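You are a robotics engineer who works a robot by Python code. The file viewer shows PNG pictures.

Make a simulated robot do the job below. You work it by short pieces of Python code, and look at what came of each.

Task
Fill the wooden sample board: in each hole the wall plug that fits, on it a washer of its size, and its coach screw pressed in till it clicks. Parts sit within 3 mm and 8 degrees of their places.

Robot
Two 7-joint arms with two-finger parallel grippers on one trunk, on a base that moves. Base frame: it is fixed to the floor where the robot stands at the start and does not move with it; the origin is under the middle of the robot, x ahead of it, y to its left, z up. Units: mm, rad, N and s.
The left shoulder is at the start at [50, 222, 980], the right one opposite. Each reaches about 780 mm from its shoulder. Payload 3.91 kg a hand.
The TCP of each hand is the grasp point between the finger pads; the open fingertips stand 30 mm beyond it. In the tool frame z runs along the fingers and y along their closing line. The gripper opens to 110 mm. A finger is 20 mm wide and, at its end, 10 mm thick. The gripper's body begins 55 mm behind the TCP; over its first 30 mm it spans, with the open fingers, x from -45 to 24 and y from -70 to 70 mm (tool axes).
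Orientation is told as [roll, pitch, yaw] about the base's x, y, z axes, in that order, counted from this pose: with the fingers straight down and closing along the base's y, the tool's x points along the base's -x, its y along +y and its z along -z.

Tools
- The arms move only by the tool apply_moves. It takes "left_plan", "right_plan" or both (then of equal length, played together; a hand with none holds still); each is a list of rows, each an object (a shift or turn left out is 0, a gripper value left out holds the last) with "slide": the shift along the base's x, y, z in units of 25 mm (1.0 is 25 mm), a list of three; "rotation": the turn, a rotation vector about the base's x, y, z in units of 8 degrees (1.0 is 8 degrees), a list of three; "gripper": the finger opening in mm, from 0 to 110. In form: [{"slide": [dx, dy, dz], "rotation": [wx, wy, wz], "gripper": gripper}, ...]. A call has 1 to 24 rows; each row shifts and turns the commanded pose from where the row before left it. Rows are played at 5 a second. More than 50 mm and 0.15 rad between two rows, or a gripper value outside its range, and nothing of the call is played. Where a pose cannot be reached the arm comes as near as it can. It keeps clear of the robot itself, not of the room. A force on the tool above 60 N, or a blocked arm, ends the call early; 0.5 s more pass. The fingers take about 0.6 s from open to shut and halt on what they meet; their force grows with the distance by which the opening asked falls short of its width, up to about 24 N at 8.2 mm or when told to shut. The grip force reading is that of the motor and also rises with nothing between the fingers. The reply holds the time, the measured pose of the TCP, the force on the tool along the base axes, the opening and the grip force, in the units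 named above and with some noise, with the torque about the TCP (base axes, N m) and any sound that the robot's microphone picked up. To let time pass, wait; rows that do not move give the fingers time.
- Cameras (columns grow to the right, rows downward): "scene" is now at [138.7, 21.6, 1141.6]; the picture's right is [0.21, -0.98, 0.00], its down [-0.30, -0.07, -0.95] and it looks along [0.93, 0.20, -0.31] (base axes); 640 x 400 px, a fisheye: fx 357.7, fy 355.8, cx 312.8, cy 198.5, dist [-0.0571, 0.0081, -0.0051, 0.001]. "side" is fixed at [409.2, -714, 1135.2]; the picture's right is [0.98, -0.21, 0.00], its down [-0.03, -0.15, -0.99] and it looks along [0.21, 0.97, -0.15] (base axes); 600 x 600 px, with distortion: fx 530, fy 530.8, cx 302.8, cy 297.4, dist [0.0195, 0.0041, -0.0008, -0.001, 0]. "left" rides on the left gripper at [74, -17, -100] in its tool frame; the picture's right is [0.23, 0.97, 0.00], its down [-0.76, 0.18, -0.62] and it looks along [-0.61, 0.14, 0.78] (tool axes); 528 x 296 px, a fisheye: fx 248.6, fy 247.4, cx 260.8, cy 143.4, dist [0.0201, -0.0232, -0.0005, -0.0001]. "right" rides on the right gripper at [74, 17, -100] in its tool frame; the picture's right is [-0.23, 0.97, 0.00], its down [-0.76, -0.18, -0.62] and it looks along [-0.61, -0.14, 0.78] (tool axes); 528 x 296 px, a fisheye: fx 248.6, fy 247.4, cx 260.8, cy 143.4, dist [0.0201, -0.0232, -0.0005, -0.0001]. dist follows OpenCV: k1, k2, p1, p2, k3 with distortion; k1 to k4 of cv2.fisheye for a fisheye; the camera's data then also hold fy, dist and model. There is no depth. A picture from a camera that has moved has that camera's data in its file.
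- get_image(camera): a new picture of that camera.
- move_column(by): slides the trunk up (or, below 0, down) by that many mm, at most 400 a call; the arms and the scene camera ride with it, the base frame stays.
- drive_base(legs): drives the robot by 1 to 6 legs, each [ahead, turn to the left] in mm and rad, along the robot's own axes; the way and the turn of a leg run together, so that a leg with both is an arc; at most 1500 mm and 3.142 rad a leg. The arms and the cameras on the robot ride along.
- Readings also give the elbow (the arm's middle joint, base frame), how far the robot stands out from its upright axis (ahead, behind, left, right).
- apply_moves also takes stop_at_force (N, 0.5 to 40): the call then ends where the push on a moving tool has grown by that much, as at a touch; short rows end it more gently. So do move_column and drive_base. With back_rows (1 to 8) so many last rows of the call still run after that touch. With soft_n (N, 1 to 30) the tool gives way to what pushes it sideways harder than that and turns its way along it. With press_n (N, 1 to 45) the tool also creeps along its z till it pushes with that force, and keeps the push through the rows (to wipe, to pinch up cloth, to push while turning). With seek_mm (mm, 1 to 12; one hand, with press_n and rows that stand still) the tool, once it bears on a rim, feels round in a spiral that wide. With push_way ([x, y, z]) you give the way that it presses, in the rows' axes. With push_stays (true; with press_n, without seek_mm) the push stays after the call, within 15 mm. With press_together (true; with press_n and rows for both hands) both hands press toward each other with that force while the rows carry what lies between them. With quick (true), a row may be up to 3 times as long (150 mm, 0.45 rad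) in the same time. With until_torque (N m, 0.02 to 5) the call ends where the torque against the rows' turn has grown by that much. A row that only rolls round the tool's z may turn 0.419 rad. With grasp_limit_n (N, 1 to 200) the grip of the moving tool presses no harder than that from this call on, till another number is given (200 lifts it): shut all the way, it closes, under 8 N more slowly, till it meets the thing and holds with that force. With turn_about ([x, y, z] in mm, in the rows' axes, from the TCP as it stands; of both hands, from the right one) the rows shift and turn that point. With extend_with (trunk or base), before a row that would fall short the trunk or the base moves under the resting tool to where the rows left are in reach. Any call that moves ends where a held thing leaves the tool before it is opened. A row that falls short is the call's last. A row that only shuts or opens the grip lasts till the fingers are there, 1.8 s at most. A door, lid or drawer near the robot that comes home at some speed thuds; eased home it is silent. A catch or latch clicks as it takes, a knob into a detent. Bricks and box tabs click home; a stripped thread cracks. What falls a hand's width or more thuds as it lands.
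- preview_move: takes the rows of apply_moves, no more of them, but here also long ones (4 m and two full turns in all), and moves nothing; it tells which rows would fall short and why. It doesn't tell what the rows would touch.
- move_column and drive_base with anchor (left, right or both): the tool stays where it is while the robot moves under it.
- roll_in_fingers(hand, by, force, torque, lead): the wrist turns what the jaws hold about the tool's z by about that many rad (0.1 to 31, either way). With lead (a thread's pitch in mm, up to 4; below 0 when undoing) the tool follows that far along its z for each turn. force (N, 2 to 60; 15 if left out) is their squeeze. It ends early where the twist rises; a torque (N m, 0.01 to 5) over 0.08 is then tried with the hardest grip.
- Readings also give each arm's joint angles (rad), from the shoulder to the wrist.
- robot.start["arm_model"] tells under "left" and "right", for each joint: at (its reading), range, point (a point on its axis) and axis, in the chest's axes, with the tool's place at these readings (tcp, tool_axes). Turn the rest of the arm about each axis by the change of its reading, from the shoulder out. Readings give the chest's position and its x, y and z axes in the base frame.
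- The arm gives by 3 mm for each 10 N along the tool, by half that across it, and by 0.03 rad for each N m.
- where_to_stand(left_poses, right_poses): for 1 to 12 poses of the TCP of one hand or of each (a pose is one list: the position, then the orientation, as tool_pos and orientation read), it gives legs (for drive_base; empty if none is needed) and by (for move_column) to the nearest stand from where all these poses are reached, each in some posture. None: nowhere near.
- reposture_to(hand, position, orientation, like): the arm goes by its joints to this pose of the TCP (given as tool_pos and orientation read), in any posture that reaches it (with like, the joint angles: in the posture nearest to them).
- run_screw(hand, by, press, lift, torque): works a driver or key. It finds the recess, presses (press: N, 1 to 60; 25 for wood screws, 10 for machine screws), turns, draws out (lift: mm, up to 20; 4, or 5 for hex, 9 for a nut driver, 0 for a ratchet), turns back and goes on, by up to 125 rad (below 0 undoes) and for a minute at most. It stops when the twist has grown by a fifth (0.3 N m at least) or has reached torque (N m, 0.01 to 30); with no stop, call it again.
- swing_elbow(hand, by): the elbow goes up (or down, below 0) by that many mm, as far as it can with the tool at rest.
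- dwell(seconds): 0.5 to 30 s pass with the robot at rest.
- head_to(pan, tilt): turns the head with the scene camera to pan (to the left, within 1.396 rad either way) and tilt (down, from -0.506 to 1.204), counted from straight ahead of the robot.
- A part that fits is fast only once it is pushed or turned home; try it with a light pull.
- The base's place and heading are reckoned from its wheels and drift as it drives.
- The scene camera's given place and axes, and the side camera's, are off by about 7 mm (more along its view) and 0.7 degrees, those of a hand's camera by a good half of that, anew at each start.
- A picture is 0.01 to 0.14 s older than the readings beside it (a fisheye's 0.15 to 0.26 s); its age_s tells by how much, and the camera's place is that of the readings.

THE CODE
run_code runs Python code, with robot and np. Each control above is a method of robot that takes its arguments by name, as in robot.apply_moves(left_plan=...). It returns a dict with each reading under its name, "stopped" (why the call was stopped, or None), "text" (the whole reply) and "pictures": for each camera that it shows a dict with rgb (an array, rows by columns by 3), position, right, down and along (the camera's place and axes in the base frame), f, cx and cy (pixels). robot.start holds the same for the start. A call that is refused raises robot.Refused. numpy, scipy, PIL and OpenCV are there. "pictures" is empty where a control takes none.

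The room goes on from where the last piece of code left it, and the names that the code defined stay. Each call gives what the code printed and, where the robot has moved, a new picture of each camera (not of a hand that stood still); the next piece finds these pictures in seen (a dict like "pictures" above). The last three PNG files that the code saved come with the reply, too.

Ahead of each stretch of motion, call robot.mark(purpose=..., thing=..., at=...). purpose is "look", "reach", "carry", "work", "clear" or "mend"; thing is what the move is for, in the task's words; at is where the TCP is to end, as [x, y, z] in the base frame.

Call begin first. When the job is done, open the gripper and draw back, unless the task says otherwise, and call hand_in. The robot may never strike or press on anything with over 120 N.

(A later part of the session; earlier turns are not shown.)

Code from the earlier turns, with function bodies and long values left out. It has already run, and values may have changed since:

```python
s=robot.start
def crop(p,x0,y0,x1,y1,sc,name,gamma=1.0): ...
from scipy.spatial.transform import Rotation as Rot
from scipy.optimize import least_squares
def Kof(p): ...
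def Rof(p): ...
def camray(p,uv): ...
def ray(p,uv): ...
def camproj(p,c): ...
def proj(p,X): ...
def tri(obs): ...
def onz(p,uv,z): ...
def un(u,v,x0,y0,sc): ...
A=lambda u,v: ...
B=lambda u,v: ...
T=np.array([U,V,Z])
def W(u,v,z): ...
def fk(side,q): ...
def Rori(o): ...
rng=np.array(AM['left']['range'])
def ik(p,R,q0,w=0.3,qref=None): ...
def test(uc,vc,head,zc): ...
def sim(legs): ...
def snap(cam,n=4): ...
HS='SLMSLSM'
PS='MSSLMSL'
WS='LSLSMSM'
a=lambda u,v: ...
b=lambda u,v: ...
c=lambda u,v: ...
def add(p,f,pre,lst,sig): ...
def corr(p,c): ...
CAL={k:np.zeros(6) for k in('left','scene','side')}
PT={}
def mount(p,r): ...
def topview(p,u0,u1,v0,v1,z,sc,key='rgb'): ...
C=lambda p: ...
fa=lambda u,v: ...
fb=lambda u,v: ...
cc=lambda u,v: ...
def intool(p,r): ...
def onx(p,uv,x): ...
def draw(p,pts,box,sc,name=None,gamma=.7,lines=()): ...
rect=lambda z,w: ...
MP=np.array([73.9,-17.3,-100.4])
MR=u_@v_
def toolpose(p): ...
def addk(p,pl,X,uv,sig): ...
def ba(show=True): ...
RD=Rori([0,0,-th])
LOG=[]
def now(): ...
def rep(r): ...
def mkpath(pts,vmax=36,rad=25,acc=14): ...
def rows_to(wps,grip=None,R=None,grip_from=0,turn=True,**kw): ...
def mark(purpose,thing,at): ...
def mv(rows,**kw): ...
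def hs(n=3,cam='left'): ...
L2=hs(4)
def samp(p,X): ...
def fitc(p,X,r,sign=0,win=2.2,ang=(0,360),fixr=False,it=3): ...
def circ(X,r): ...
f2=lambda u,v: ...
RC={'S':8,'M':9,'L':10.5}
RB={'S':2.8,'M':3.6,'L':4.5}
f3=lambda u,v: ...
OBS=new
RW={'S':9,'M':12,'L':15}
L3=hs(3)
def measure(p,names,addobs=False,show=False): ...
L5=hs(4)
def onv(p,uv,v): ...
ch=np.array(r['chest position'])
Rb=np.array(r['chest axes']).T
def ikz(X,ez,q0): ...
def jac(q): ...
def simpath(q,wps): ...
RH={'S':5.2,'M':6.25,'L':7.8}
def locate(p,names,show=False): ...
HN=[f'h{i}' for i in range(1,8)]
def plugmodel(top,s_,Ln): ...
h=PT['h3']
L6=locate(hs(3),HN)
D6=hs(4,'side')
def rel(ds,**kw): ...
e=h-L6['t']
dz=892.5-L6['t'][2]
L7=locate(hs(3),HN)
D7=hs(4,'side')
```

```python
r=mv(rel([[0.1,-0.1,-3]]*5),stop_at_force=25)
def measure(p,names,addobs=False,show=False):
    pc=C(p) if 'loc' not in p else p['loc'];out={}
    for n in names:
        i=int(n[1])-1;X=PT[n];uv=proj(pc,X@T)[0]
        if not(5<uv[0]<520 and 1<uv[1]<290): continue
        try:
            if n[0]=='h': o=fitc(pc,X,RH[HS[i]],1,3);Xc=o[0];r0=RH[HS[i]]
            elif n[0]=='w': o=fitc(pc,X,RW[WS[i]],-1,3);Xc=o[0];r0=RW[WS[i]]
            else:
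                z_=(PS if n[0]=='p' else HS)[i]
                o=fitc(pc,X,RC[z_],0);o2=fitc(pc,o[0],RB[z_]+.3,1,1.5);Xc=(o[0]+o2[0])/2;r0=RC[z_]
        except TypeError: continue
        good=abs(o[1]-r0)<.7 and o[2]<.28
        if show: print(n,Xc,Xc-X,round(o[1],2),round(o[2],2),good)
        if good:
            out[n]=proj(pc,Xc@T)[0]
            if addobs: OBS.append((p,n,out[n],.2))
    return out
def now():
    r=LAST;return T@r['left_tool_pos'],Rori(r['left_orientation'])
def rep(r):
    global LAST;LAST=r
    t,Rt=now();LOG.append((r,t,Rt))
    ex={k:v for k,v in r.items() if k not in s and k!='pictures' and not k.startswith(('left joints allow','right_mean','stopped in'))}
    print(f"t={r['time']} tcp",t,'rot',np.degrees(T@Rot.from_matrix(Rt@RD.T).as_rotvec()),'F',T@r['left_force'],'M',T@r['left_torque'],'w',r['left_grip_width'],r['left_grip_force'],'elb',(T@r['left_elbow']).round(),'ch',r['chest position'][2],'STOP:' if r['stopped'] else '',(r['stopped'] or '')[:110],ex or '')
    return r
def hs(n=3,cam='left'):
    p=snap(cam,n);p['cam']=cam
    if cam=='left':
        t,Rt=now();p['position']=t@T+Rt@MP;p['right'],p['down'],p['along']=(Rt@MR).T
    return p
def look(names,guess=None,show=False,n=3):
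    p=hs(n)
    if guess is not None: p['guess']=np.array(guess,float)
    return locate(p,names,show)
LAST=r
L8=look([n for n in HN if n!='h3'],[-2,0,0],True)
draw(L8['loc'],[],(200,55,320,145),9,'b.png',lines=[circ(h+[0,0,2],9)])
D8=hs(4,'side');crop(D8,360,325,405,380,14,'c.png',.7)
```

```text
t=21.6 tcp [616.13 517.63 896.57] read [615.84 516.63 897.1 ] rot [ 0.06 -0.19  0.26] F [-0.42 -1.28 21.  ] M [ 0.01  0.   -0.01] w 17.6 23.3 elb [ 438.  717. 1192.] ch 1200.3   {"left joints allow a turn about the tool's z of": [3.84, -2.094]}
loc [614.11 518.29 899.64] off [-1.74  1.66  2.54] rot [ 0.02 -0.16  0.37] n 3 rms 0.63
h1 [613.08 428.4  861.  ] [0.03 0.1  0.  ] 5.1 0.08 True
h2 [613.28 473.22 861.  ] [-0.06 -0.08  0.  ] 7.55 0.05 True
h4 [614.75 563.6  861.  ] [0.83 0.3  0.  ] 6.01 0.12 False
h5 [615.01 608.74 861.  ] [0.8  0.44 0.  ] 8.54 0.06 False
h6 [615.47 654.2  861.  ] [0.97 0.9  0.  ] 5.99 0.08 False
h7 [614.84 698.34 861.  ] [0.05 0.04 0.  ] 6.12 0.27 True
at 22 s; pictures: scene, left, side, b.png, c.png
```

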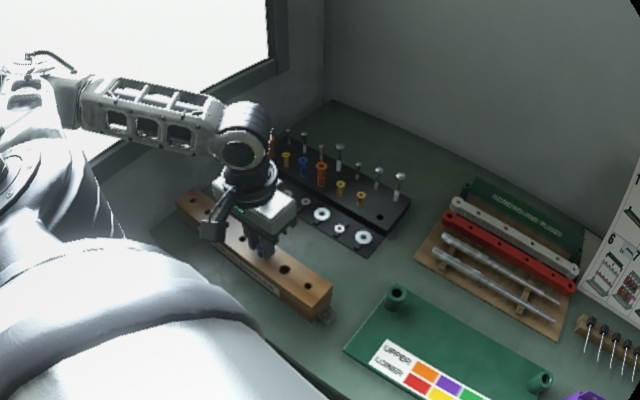

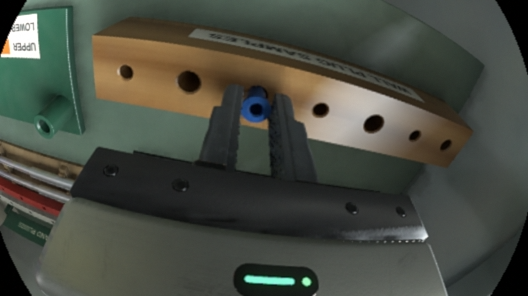

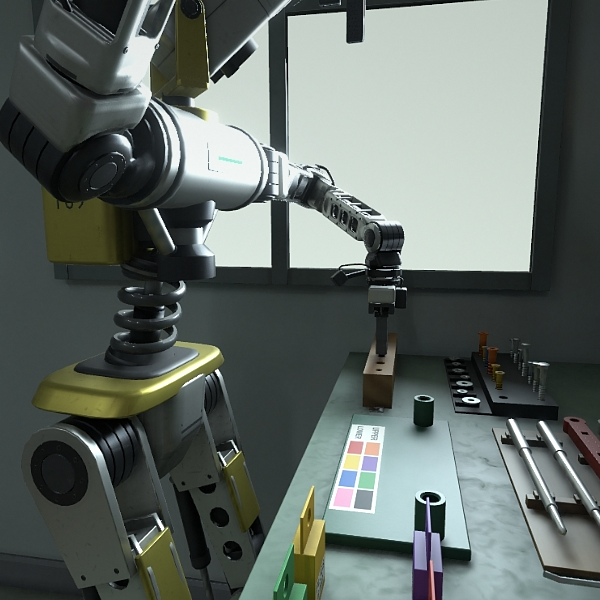

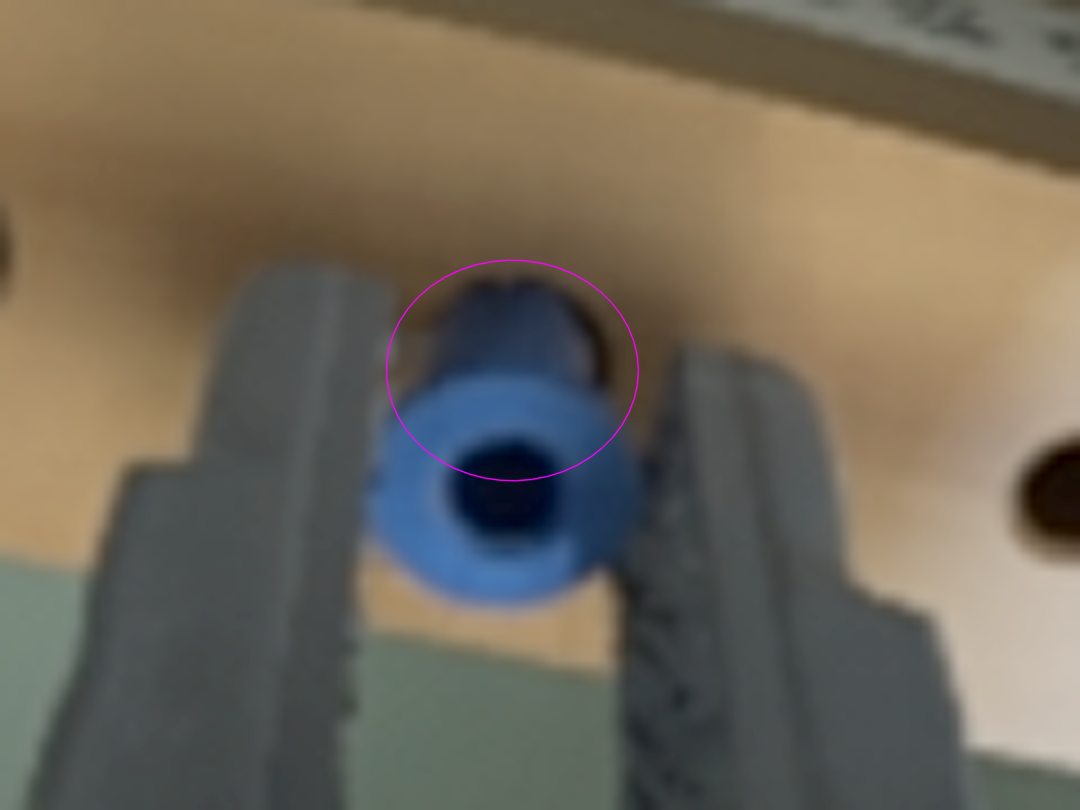

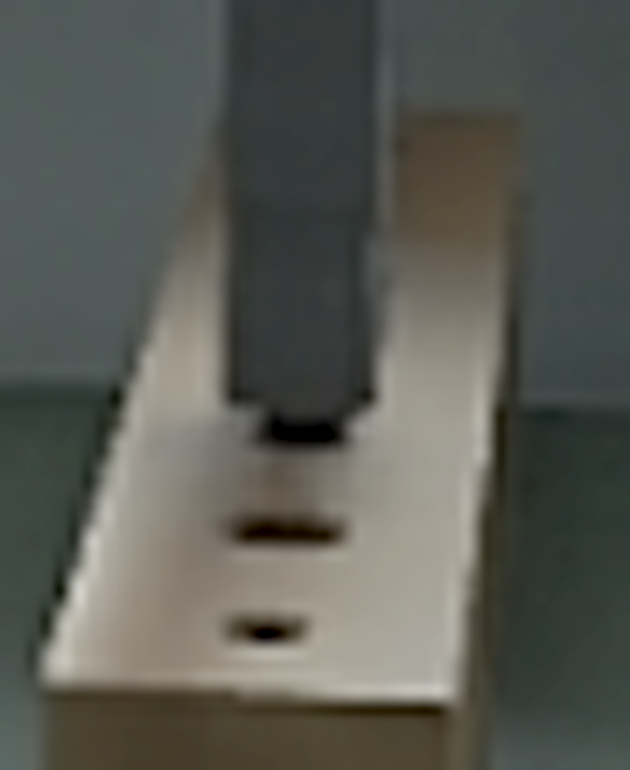

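```python
def plugz(p,hole,s_,z0):
    # collar top of a plug standing in a known hole: height from the ray
    pc=p['loc'];X=np.r_[hole[:2],z0];o=fitc(pc,X,RC[s_],0);o2=fitc(pc,o[0],RB[s_]+.3,1,1.5);Xc=(o[0]+o2[0])/2
    c0=T@pc['position'];d=Xc-c0;k=(hole[0]-c0[0])/d[0];return c0+d*k,o[1]*k,o2[1]*k
print(plugz(L7,h,'M',880),plugz(L8,h,'M',879))
r=mv(rel([[0,0,3.5],[0,0,3.5],[0,0,3]])+[{},{}])
L9=look([n for n in HN if n!='h3'],[-2,1,1])
print(plugz(L9,h,'M',880))
draw(L9['loc'],[],(200,55,320,145),9,'b.png',lines=[circ(h,7)]);
```

```text
(array([613.63, 518.75, 878.72]), np.float64(8.984597499599232), np.float64(3.7991843991254624)) (array([613.63, 517.87, 879.8 ]), np.float64(8.868009068273814), np.float64(3.8662774929193593))
t=22.7 tcp [615.19 519.62 899.7 ] rot [-0.12  0.29  0.32] F [ 0.93 -1.88 -0.4 ] M [-0.08 -0.07 -0.01] w 17.3 23.9 elb [ 434.  720. 1192.] ch 1200.7   {'left_mean force': [-0.02, -2.28, -0.9]}
loc [613.4  518.69 900.29] off [-1.79 -0.93  0.59] rot [-0.07  0.29  0.64] n 5 rms 1.12
(array([613.63, 518.42, 880.24]), np.float64(8.9553046220681), np.float64(3.8831702278804836))
at 23 s; pictures: scene, side, b.png
```

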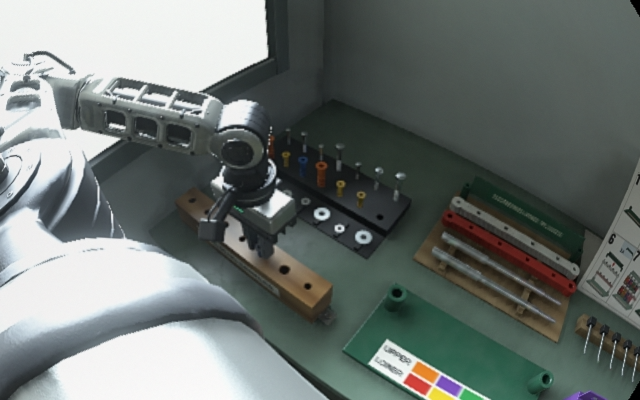

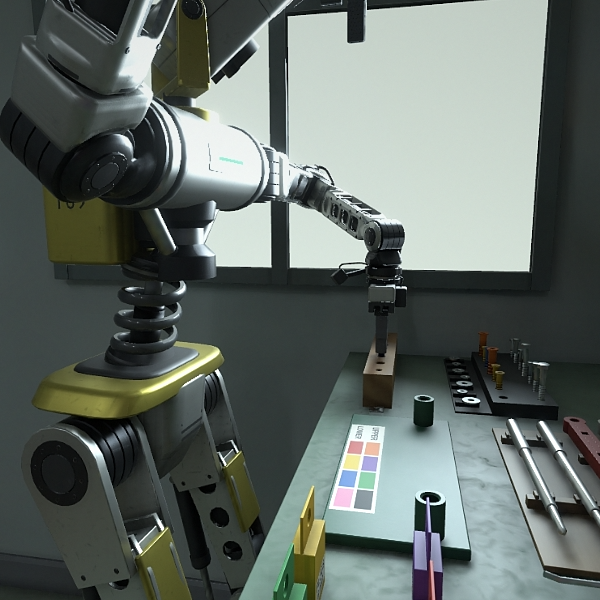

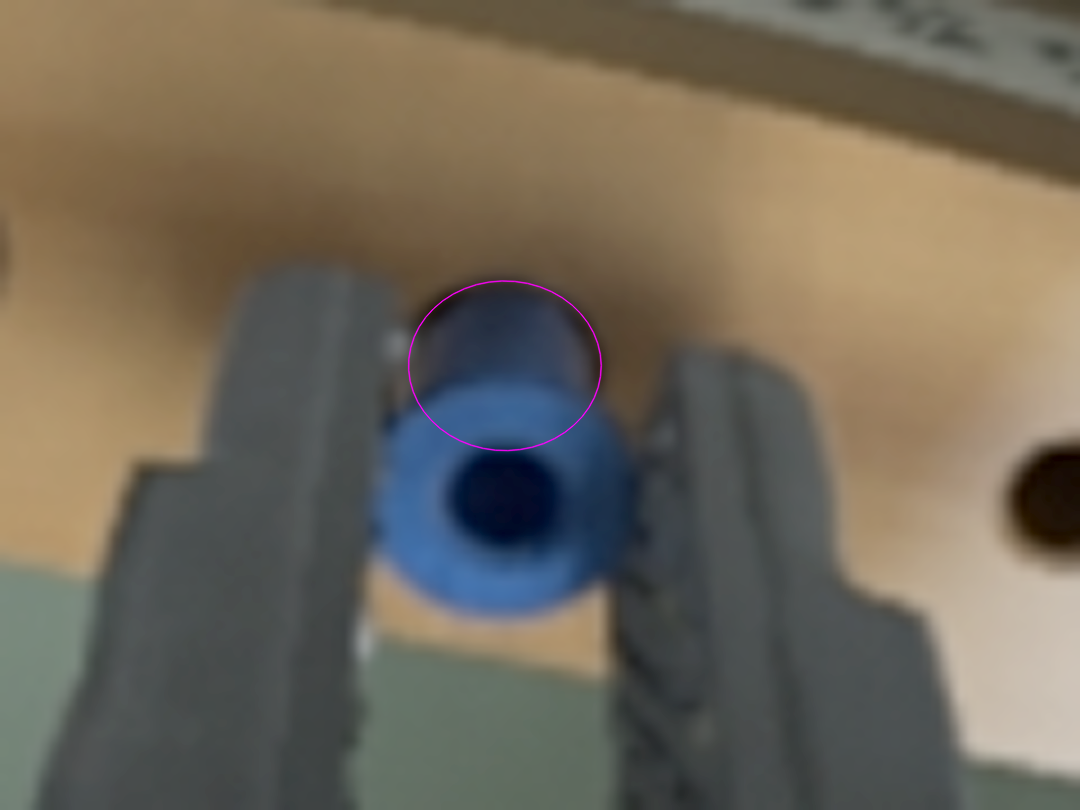

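```python
t0,_=now();p=PT['p4']
mark('clear','blue wall plug',t0+[0,0,25])
rows=[{'gripper':33}]+rows_to([t0+[0,0,32],p+[-30,0,62],p+[0,0,50]],rad=25)
mark('reach','orange wall plug',p+[0,0,23])
r=mv(rows)
r=rep(robot.swing_elbow(hand='left',by=-150));print(r['left_joint angles'])
RN=[f'{k}{i}' for k in 'pw' for i in range(1,8)];RN.remove('p1')
LA=look(RN,None,True)
draw(LA['loc'],np.array([PT[n] for n in PT if n[0] in 'pws'])@T,(100,0,500,200),3,'a.png');
```

```text
t=25.3 tcp [827.36 558.23 923.5 ] rot [ 0.23  0.23 -0.02] F [0.43 0.51 0.  ] M [-0.   -0.02 -0.01] w 33.3 0.0 elb [ 565.  662. 1199.] ch 1201.1   
t=27.6 tcp [827.   558.07 923.7 ] rot [ 0.11  0.11 -0.02] F [ 1.16 -0.15 -0.5 ] M [0.03 0.01 0.  ] w 33.3 0.0 elb [ 553.  624. 1052.] ch 1201.2   
[0.648, 0.838, -0.396, 1.459, 0.942, -1.843, 0.291]
loc [825.42 555.07 925.97] off [-1.57 -3.    2.27] rot [-0.11  0.12 -0.02] n 10 rms 0.75
p2 [825.14 467.59 855.01] [0.03 0.11 0.  ] 8.06 0.07 True
p3 [825.54 512.83 855.  ] [-0.01  0.09  0.  ] 8.11 0.1 True
p4 [826.04 558.17 874.76] [-0.05  0.02  0.  ] 10.53 0.1 True
p5 [826.39 603.74 865.06] [-0.01  0.12  0.  ] 9.22 0.1 True
p6 [826.73 648.89 855.41] [ 0.11 -0.08  0.  ] 8.13 0.1 True
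p7 [827.36 694.68 874.84] [0.11 0.15 0.  ] 10.55 0.11 True
w4 [778.3  558.82 816.03] [-0.11 -0.31  0.  ] 9.04 0.03 True
w5 [769.32 600.85 816.39] [-0.08 -0.11  0.  ] 12.0 0.06 True
w6 [769.76 650.15 815.94] [ 0.11 -0.27  0.  ] 9.1 0.07 True
w7 [768.97 695.4  817.23] [0.03 0.3  0.  ] 12.03 0.07 True
at 28 s; pictures: scene, left, side, a.png
```

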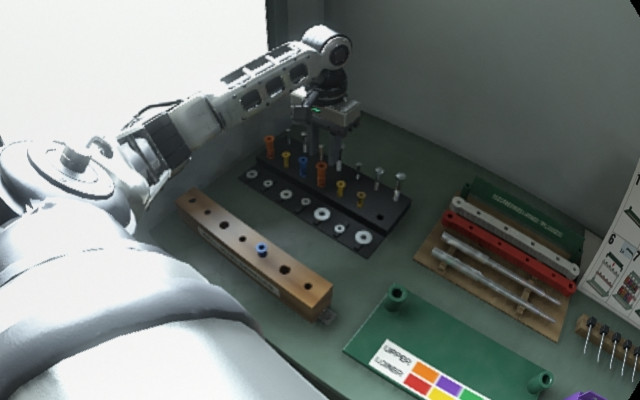

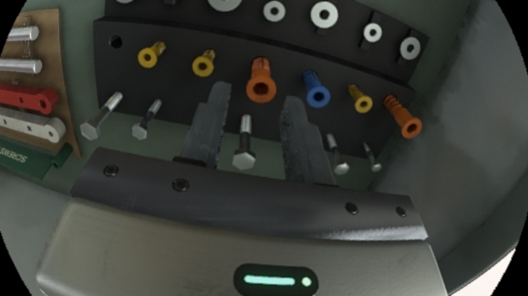

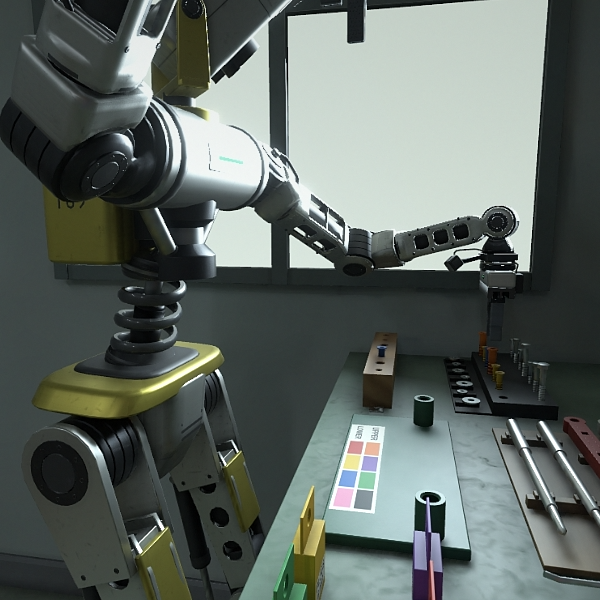

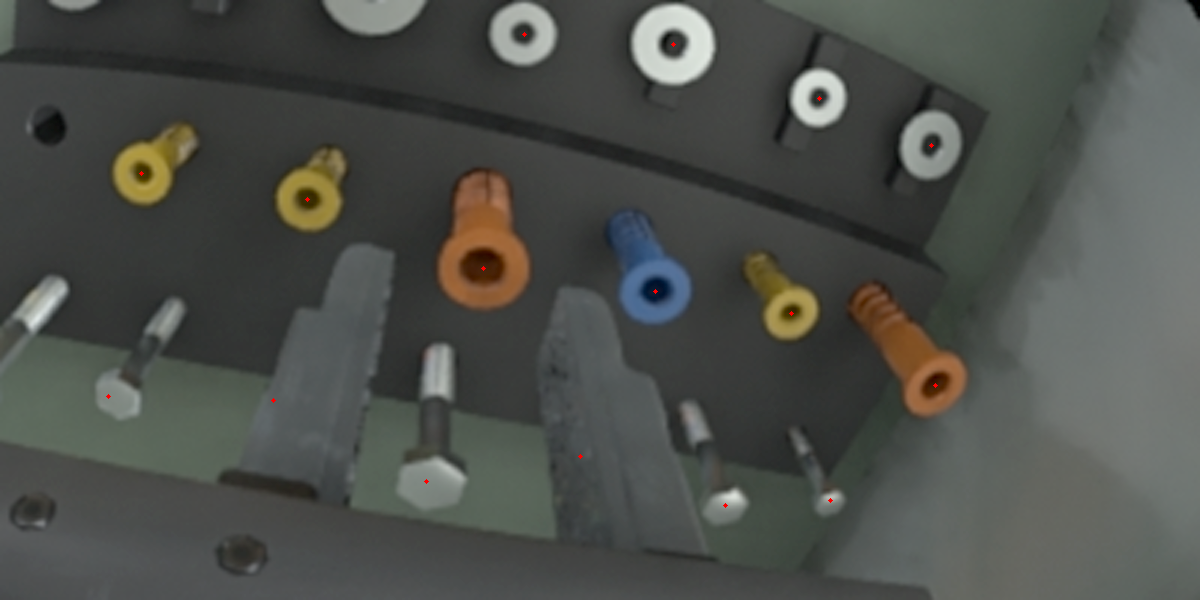

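```python
VIEWS=[L2,L3,LA]
OFF={'rack':LA['off'].copy(),'board':np.array([-1.8,0,1.])}
def go(wps,off,**kw): return rows_to([np.array(w,float)-off for w in wps],**kw)
NM={'S':'yellow wall plug','M':'blue wall plug','L':'orange wall plug'}
LP={'S':52,'M':62,'L':72}
r=mv(go([p+[0,0,40],p+[0,0,23]],LA['off'],acc=9,rad=8,turn=False)+[{'gripper':0}])
RN.remove('p4')
LB=look(RN,LA['off']);VIEWS.append(LB)
h=PT['h2'];t0,_=now()
mark('carry',NM['L'],h+[0,0,41])
r=mv(rows_to([t0+[0,0,62],h+[50,10,108]-OFF['board'],h+[0,0,104]-OFF['board']],rad=35,acc=11));print(r['left_joint angles'])
PT['q3']=PT['h3']+[0,0,18.5]
BN=['h1','h2','q3','h4','h5','h6','h7']
LC=hs(3);LC['guess']=OFF['board']
draw(C(LC),np.array([PT[n] for n in BN])@T,(100,0,500,170),3,'a.png')
DC=hs(4,'side');crop(DC,360,305,405,380,12,'c.png',.7)
locate(LC,BN,True);
```

```text
t=29.3 tcp [827.05 560.71 895.7 ] rot [ 0.29  0.11 -0.02] F [0.41 0.07 0.2 ] M [-0.04  0.01  0.  ] w 20.0 23.8 elb [ 548.  621. 1044.] ch 1201.1   
loc [825.95 557.94 898.03] off [-1.1  -2.77  2.33] rot [ 0.03  0.05 -0.08] n 9 rms 0.76
t=32.1 tcp [616.61 471.14 964.4 ] rot [-0.17 -0.17  0.03] F [-0.92 -0.4   0.6 ] M [-0.01 -0.03 -0.03] w 20.0 24.4 elb [ 454.  712. 1164.] ch 1200.8   
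[0.305, 1.449, -0.476, 2.461, 1.365, -1.552, 1.051]
loc [612.69 474.17 963.73] off [-3.91  3.03 -0.67] rot [0.05 0.02 0.18] n 7 rms 0.91
h1 [612.99 428.23 861.  ] [-0.06 -0.07  0.  ] 5.02 0.07 True
h2 [613.49 473.36 861.  ] [0.15 0.06 0.  ] 7.75 0.18 True
q3 [613.31 518.08 879.5 ] [-0.32 -0.22  0.  ] 9.01 0.06 True
h4 [614.14 563.47 861.  ] [0.22 0.17 0.  ] 5.84 0.12 True
h5 [614.3 608.5 861. ] [0.09 0.2  0.  ] 8.28 0.12 True
h6 [614.59 653.51 861.  ] [0.09 0.21 0.  ] 5.6 0.14 True
h7 [614.46 697.64 861.  ] [-0.33 -0.66  0.  ] 5.94 0.18 True
at 32 s; pictures: scene, left, side, a.png, c.png
```

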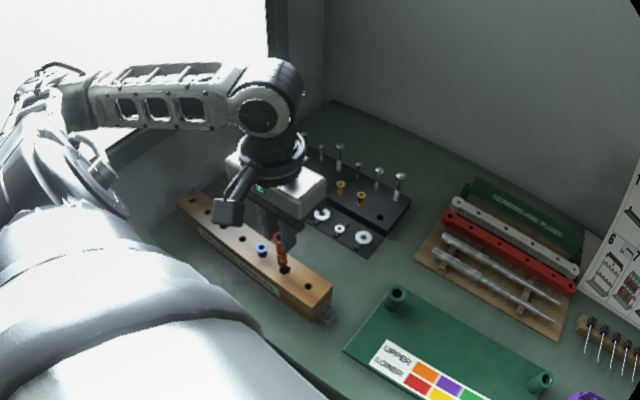

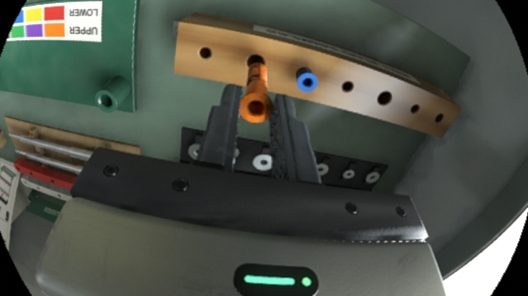

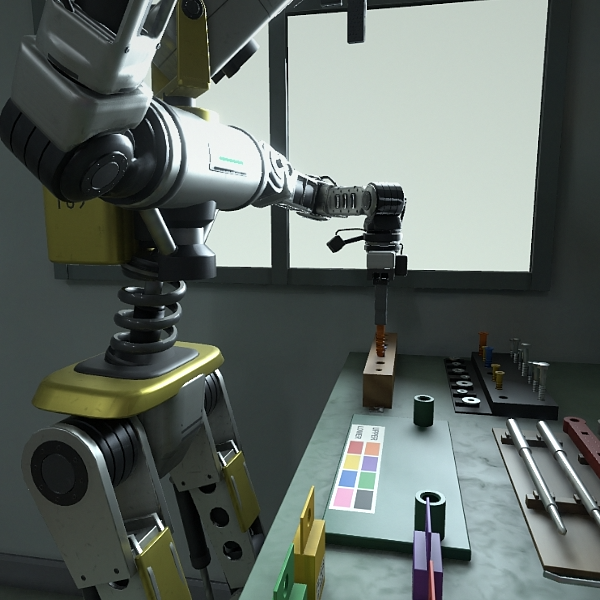

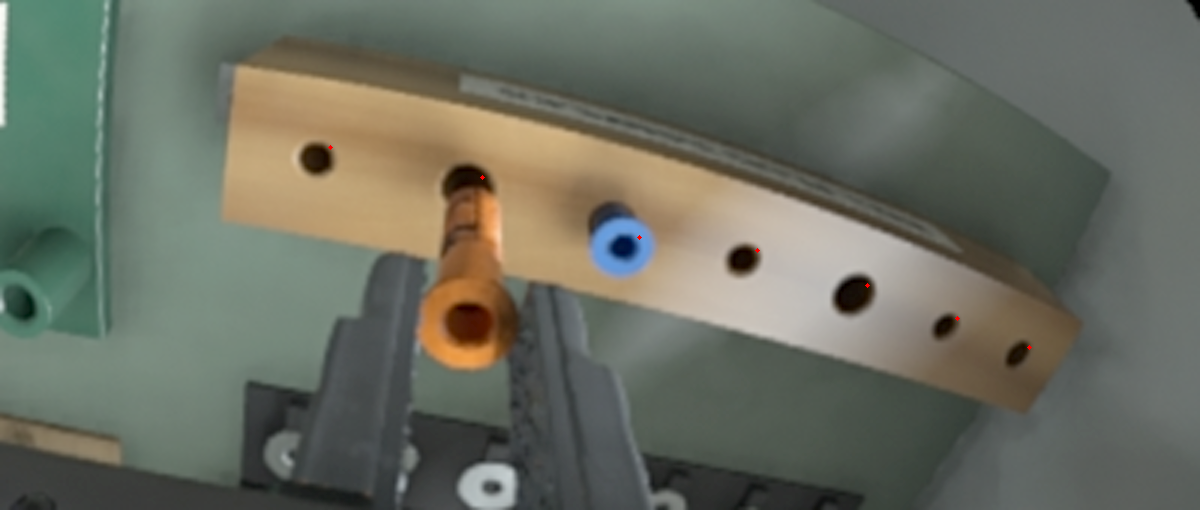

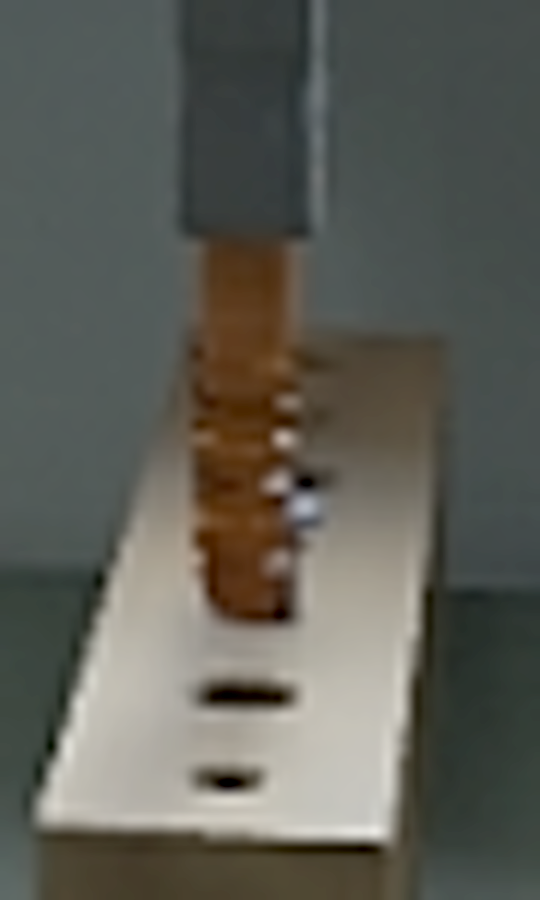

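```python
OFF['board']=LC['off'].copy()
def descend(Lk,target,force,first=5,step=5):
    e=np.array(target)-Lk['t'];n=max(1,int(np.ceil((-e[2]-first)/step)))
    return mv(rel([[e[0],e[1],-first]]+[[0,0,(e[2]+first)/n]]*n),stop_at_force=force)
mark('work',NM['L'],h+[0,0,41])
r=descend(LC,h+[-.4,0,36],6)
LD=look(['h1','q3','h4','h5','h6','h7'],OFF['board'])
print(plugz(LD,h,'L',879))
draw(LD['loc'],[],(200,55,340,145),8,'b.png',lines=[circ(h,8.5)]);
```

```text
t=35.7 tcp [614.81 471.99 900.1 ] rot [-0.17 -0.17  0.03] F [ 0.41 -0.69  0.4 ] M [ 0.01  0.   -0.01] w 20.0 24.0 elb [ 455.  705. 1135.] ch 1200.8 STOP: stopped in row 14 (left hand): the force on the tool changed by as much as was asked; the commanded pose now l 
loc [613.54 473.44 900.99] off [-1.27  1.44  0.89] rot [-0.38 -0.28  0.2 ] n 4 rms 0.96
(array([613.34, 473.31, 878.97]), np.float64(10.334396234486732), np.float64(5.206032011237054))
at 36 s; pictures: scene, left, side, b.png
```

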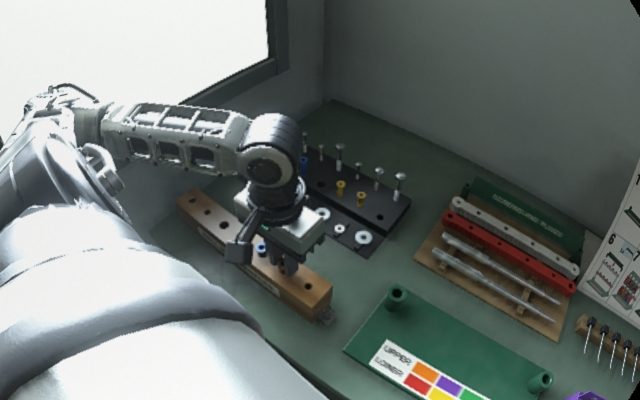

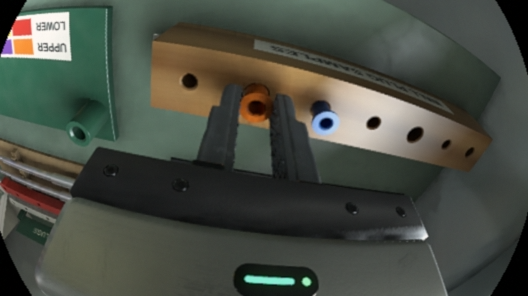

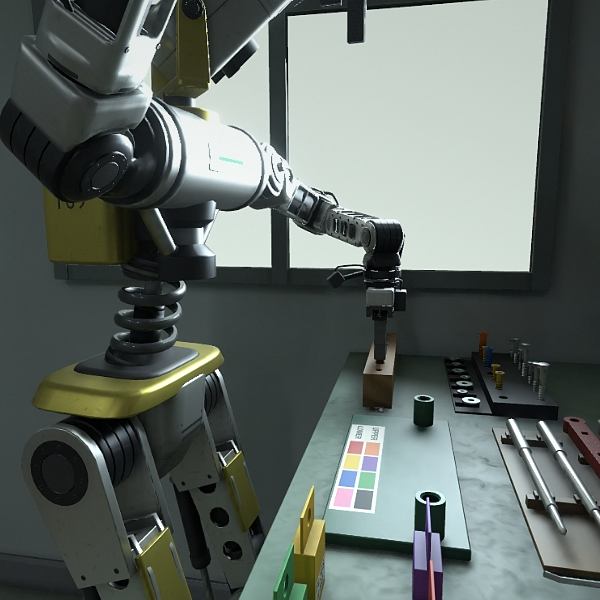

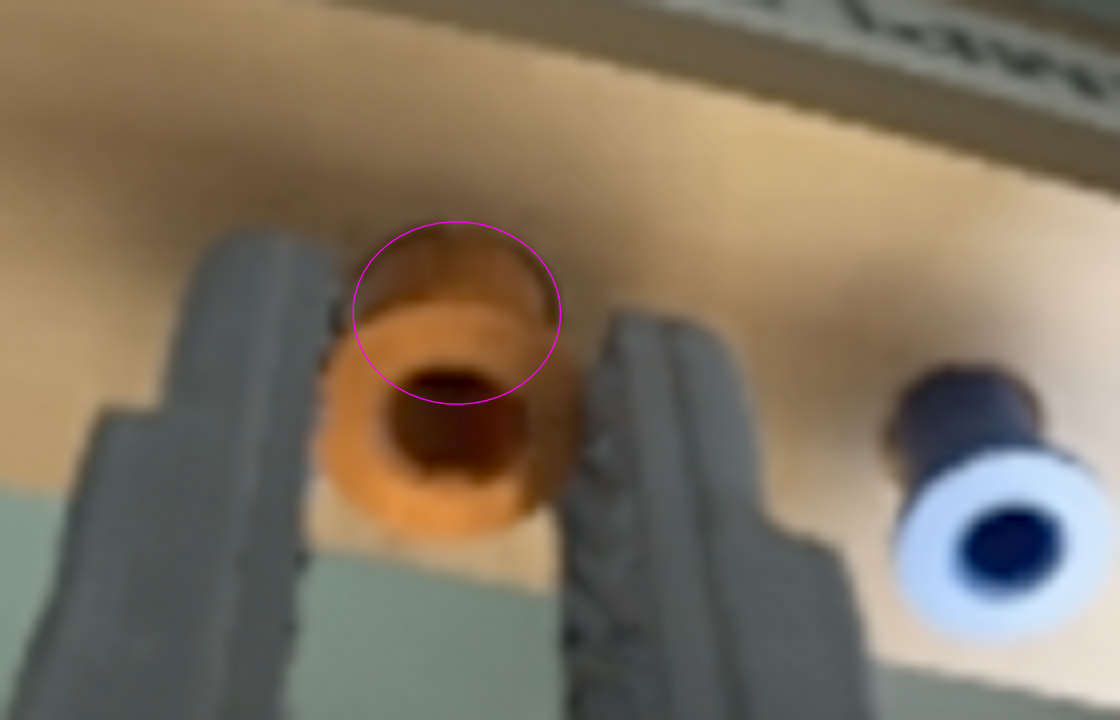

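```python
def seated(i):
    PT[f'q{i}']=PT[f'h{i}']+[0,0,18.3];BN[i-1]=f'q{i}'
seated(2);seated(3)
def leave_and_hover(what,release,target,off,thing,grip=None,zs=928,end=None):
    t0,_=now();tg=np.array(target,float)-off
    rows=rows_to([np.r_[t0[:2],max(zs,t0[2]+8)],np.r_[tg[0]-20,tg[1],max(zs,tg[2]+6)],tg],rad=25,grip=grip,grip_from=3)
    mark('reach',thing,tg if end is None else end)
    return mv(([{'gripper':float(release)}] if release else [])+rows)
def plug_pick(j,i,prev,release=32):
    z_=PS[j-1];assert z_==HS[i-1];p=PT[f'p{j}'];h=PT[f'h{i}']
    leave_and_hover(prev,release,p+[0,0,42],OFF['rack'],NM[z_],end=p+[0,0,23],grip=None if release else 32)
    La=look(RN,OFF['rack']);VIEWS.append(La);assert La['n']>=3;OFF['rack']=La['off'].copy()
    r=mv(go([p+[0,0,33],p+[0,0,23]],La['off'],acc=10,rad=5,turn=False)+[{'gripper':0}]);RN.remove(f'p{j}')
    assert not r['stopped'] and abs(r['left_grip_width']-2*RC[z_]+.7)<1.5
    t0,_=now();hz=23+LP[z_]+7
    mark('carry',NM[z_],h+[0,0,41])
    r=mv(rows_to([t0+[0,0,62],np.r_[p[0]-55,p[1],t0[2]+72],h+[50,0,hz+6]-OFF['board'],h+[0,0,hz]-OFF['board']],rad=35,acc=11))
    Lc=look([n for n in BN if n!=f'h{i}'],OFF['board']);OFF['board']=Lc['off'].copy();print('err',Lc['t']-h)
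    draw(Lc['loc'],[],(210,40,320,140),6,'a.png',lines=plugmodel(Lc['t']-[0,0,23],z_,LP[z_])+[circ(h,RH[z_])])
    return Lc
def plug_in(Lc,i):
    z_=HS[i-1];h=PT[f'h{i}']
    mark('work',NM[z_],h+[0,0,41])
    r=descend(Lc,h+[0,0,37],5)
    Ld=look([n for n in BN if n!=f'h{i}'],OFF['board']);print(plugz(Ld,h,z_,879))
    draw(Ld['loc'],[],(150,30,400,160),4,'b.png');seated(i);return Ld
LP={'S':50,'M':60,'L':70}
Lc=plug_pick(2,1,NM['L'])
```

```text
t=38.6 tcp [826.81 470.26 895.2 ] rot [-0.   -0.11 -0.19] F [-0.12  0.27  0.2 ] M [-0.03  0.02 -0.04] w 31.7 0.2 elb [ 576.  610. 1055.] ch 1200.8   
loc [826.81 468.68 896.55] off [-0.01 -1.59  1.35] rot [ 0.01 -0.02 -0.05] n 10 rms 0.42
t=40.0 tcp [825.06 469.28 876.6 ] rot [-0.   -0.11 -0.19] F [-0.51  0.43  0.8 ] M [ 0.02 -0.01 -0.02] w 15.0 24.1 elb [ 571.  605. 1049.] ch 1200.8   
t=42.7 tcp [617.36 425.42 940.7 ] rot [-0.   -0.11 -0.19] F [-0.51  0.43  0.  ] M [ 0.01  0.   -0.01] w 15.0 24.4 elb [ 491.  682. 1093.] ch 1201.0   
loc [615.19 428.17 941.65] off [-2.17  2.75  0.95] rot [-0.11 -0.13  0.11] n 6 rms 0.94
err [ 2.14 -0.13 80.65]
at 43 s; pictures: scene, left, side, a.png
```

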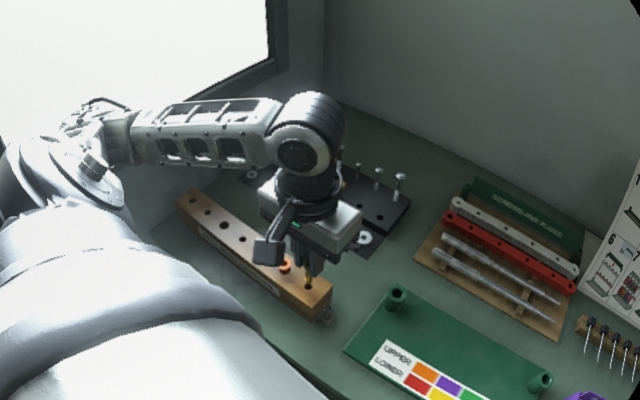

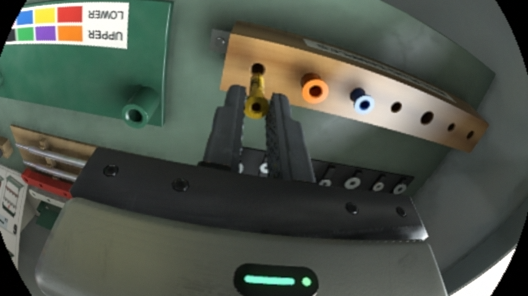

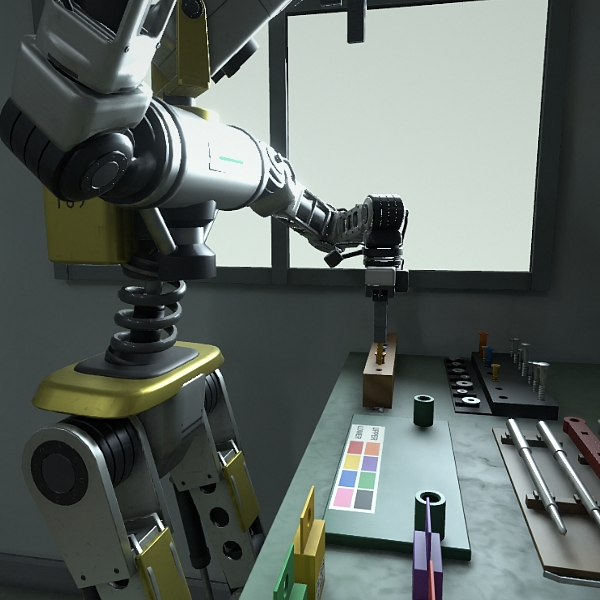

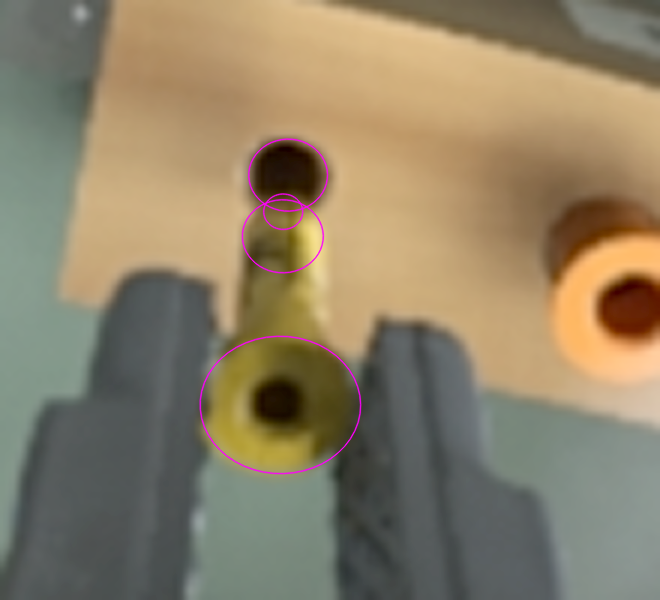

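```python
Ld=plug_in(Lc,1)
# rack map from all near hand views, pitch of the plugs fixed at 45
RV=[]
allr=[f'{k}{i}' for k in 'pw' for i in range(1,8)]
gone={id(L2):[],id(L3):[],id(LA):['p1'],id(LB):['p1','p4']}
for p_ in VIEWS:
    nm=[n for n in allr if n not in gone.get(id(p_),['p1','p4'])]
    if 'loc' not in p_: locate(p_,nm)
    RV.append((p_,measure(p_,nm)))
def rackba(fixpitch=True):
    names=sorted({n for _,m in RV for n in m});ix={n:i for i,n in enumerate(names)};X0=np.array([PT[n] for n in names]);n3=X0.size
    def f(x):
        X=x[:n3].reshape(-1,3);J=x[n3:].reshape(-1,6);res=[((X-X0)/3).ravel()]
        for (p_,m),j in zip(RV,J):
            res+=[((proj(corr(C(p_),j),X[[ix[n] for n in m]]@T)-list(m.values()))/np.array([.5 if n[0]=='s' else .2 for n in m])[:,None]).ravel(),j[:3]/3,j[3:]/.003]
        if fixpitch: res.append([(X[ix['p7'],1]+X[ix['p6'],1]-X[ix['p1'],1]-X[ix['p2'],1]-450)/.1])
        return np.concatenate(res)
    o=least_squares(f,np.r_[X0.ravel(),np.zeros(6*len(RV))],x_scale='jac',loss='soft_l1',f_scale=2)
    print('rms',np.sqrt(np.mean(o.fun**2)))
    return dict(zip(names,o.x[:n3].reshape(-1,3)))
M2=rackba()
for n in M2: print(n,M2[n],M2[n]-PT[n])
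La=VIEWS[-1]
draw(La['loc'],[],(170,0,400,80),6,'a.png',gamma=.5)
DW=hs(8,'side');crop(DW,445,380,500,420,22,'c.png',.6)
```

```text
t=45.2 tcp [614.7  426.01 900.1 ] rot [-0.   -0.11 -0.19] F [-0.04  0.09  1.5 ] M [-0.02 -0.03 -0.01] w 15.0 23.9 elb [ 481.  679. 1082.] ch 1201.0 STOP: stopped in row 9 (left hand): the force on the tool changed by as much as was asked; the commanded pose now li 
loc [612.91 427.79 901.6 ] off [-1.8   1.78  1.5 ] rot [-0.26 -0.12 -0.07] n 4 rms 0.9
(array([613.05, 427.5 , 877.92]), np.float64(7.915928648694734), np.float64(2.8779980106500394))
loc [822.97 422.05 921.83] off [-0.36  0.43  0.77] rot [ 0.05 -0.06 -0.06] n 14 rms 0.23
loc [824.15 422.27 891.68] off [ 0.29 -1.29  1.18] rot [-0.01 -0.02 -0.12] n 13 rms 0.49
rms 0.2244527621817005
p1 [824.7  423.23 863.85] [-0.03  1.1  -0.92]
p2 [825.22 468.57 854.02] [ 0.12  1.09 -0.99]
p3 [825.63 513.62 854.34] [ 0.08  0.89 -0.66]
p4 [825.96 558.51 874.39] [-0.14  0.36 -0.38]
p5 [826.19 603.63 864.9 ] [-0.22  0.01 -0.15]
p6 [826.54 648.34 855.62] [-0.08 -0.63  0.21]
p7 [826.97 693.46 875.16] [-0.28 -1.07  0.33]
w1 [774.13 425.61 816.62] [0.07 1.07 0.36]
w2 [764.45 470.4  816.55] [0.24 0.82 0.31]
w3 [772.75 516.17 816.48] [0.15 0.68 0.09]
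w4 [778.56 559.3  816.36] [0.15 0.17 0.33]
w5 [769.66 601.01 816.56] [0.26 0.04 0.17]
w6 [770.06 649.68 816.76] [ 0.4  -0.75  0.82]
w7 [769.42 695.27 816.94] [ 0.49  0.17 -0.29]
at 45 s; pictures: scene, left, side, b.png, a.png, c.png
```

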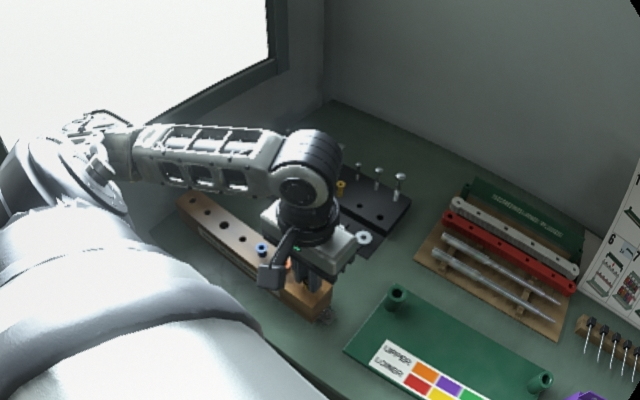

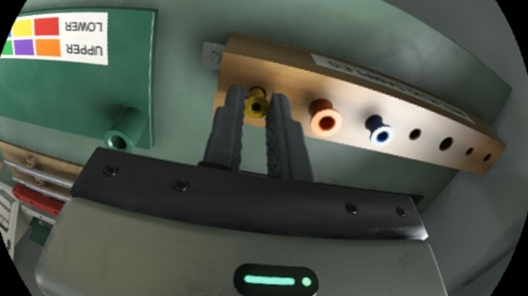

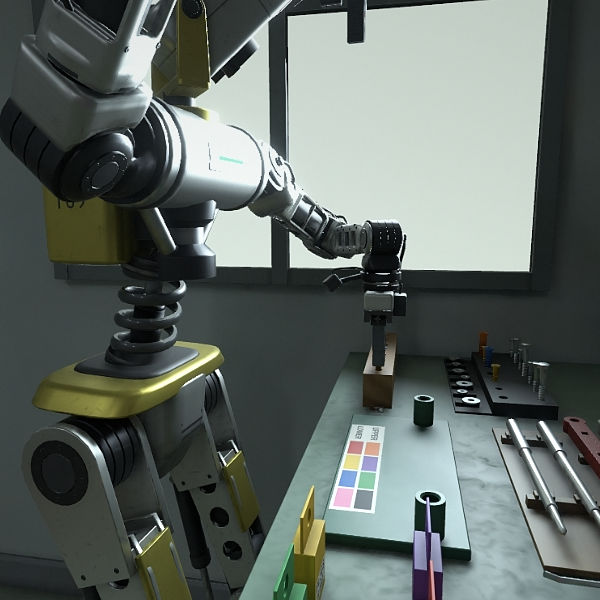

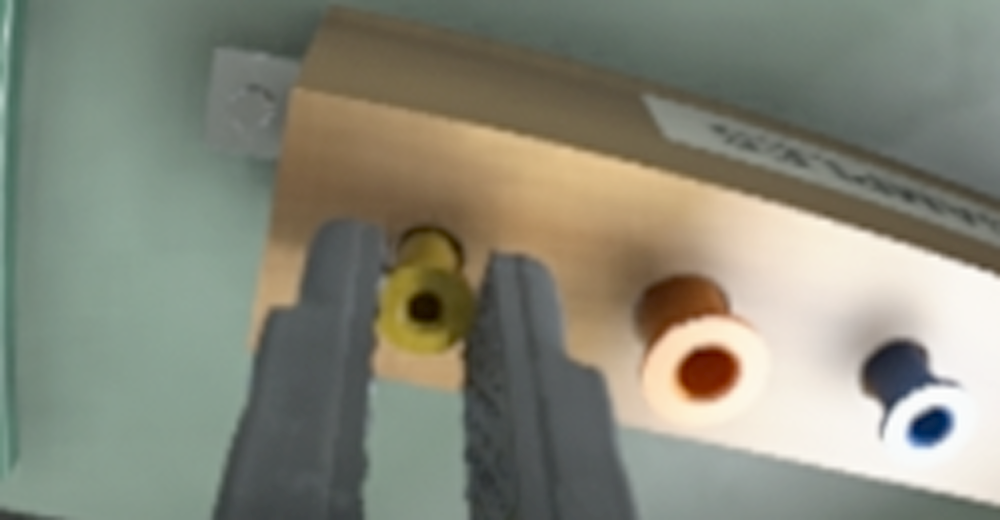

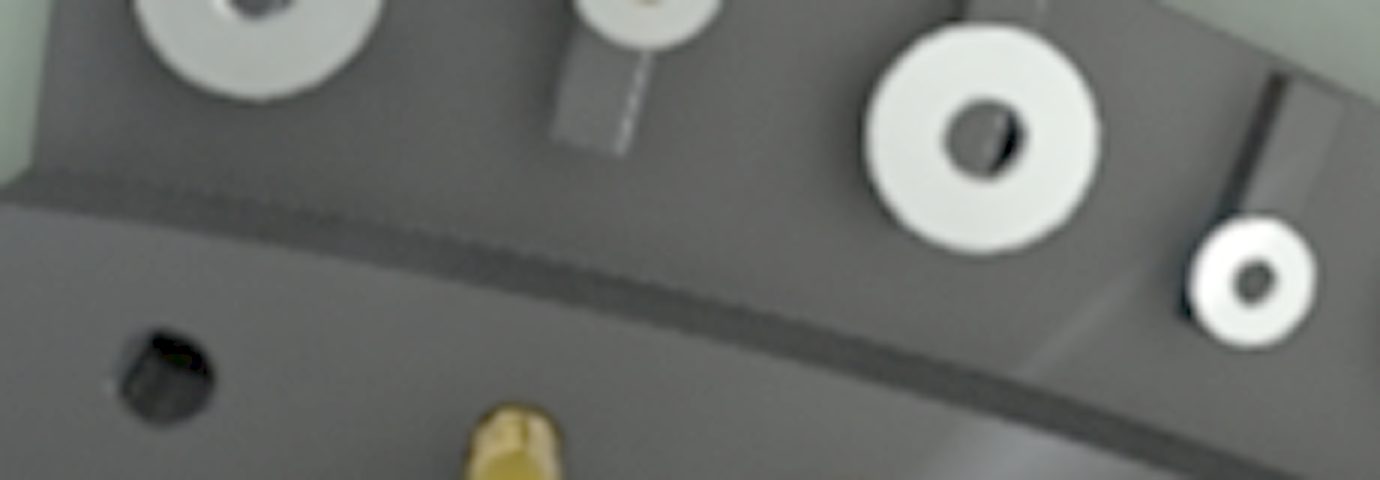

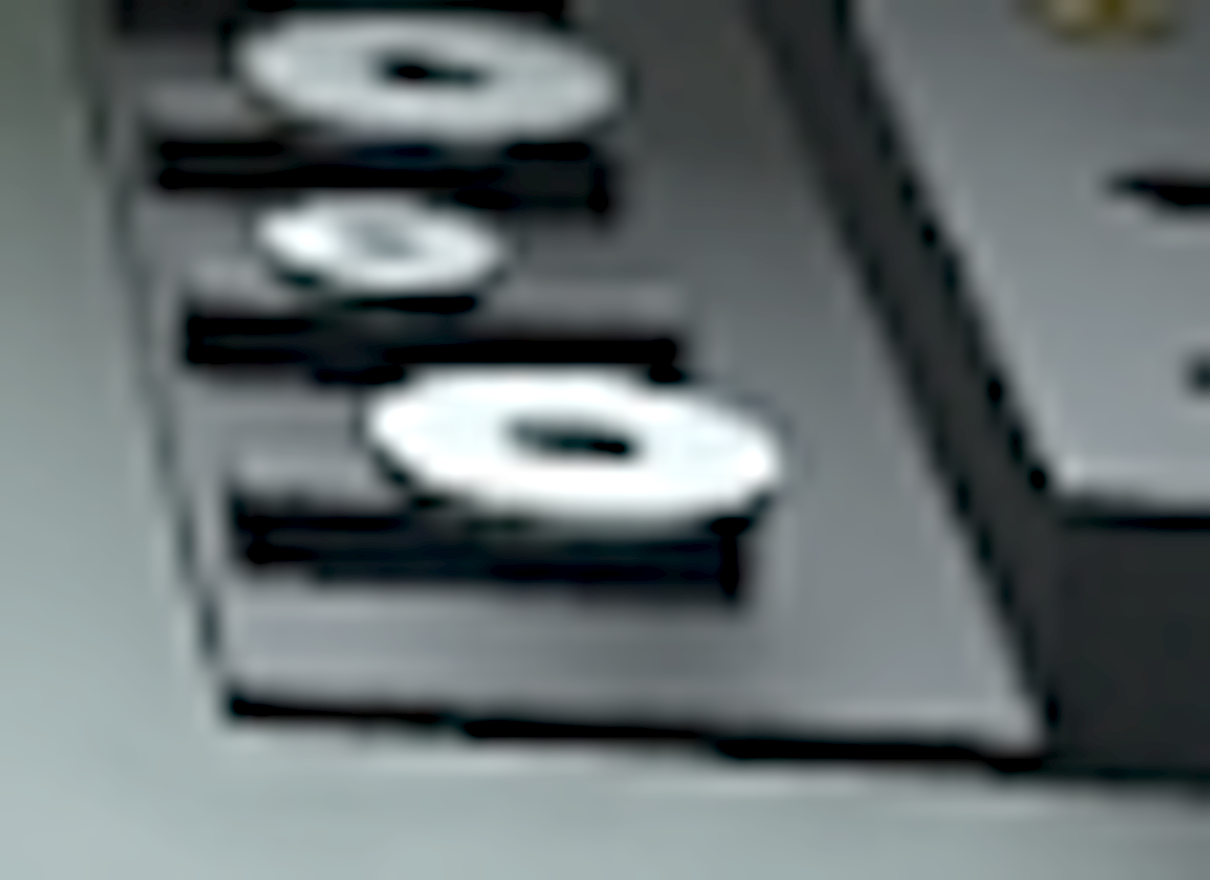

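```python
PT.update(M2)
for i in (1,2,3): PT[f'q{i}'][2]=879
WN={'S':'small washer','M':'medium washer','L':'large washer'}
def washer_grab(j,release=28):
    z_=WS[j-1];w=PT[f'w{j}'];op=2*RW[z_]+11
    leave_and_hover(None,release,w+[0,0,42],OFF['rack'],WN[z_],end=w+[0,0,24.5],grip=op if abs(op-(release or 0))>=3 else None,zs=925)
    La=look(RN,OFF['rack']);assert La['n']>=2;OFF['rack']=La['off'].copy();RV.append((La,measure(La,RN)))
    o=fitc(La['loc'],w,RW[z_],-1);print('washer',o[0]-w,o[1:]);assert np.linalg.norm(o[0]-w)<1.5
    r=mv(go([w+[0,0,34],w+[0,0,24.5]],La['off'],acc=10,rad=5,turn=False))
    return La
La=washer_grab(2)
Lb=look(RN,OFF['rack']);print(Lb['t']-PT['w2'])
draw(Lb['loc'],[],(150,30,400,190),4,'b.png',lines=[circ(PT['w2'],9)])
DW=hs(4,'side');crop(DW,440,365,505,420,14,'c.png',.6)
```

```text
t=48.0 tcp [765.   470.89 858.1 ] rot [-0.12  0.34  0.38] F [-0.28  0.64  0.7 ] M [ 0.02 -0.    0.02] w 28.0 0.1 elb [ 531.  641. 1052.] ch 1201.0   
loc [765.51 469.93 858.85] off [ 0.51 -0.95  0.75] rot [-0.14  0.36  0.35] n 7 rms 0.37
washer [-0.08 -0.05  0.  ] (np.float64(9.008095047312294), np.float64(0.10015426032909058))
t=48.8 tcp [763.1  472.24 840.5 ] rot [-0.12  0.34  0.38] F [ 0.07 -0.41  0.  ] M [ 0.02 -0.01 -0.01] w 28.0 0.0 elb [ 529.  638. 1046.] ch 1201.0   
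loc [764.74 471.26 842.21] off [ 1.64 -0.98  1.71] rot [-0.18  0.34  0.39] n 7 rms 0.39
[ 0.29  0.86 25.66]
at 49 s; pictures: scene, left, side, b.png, c.png
```

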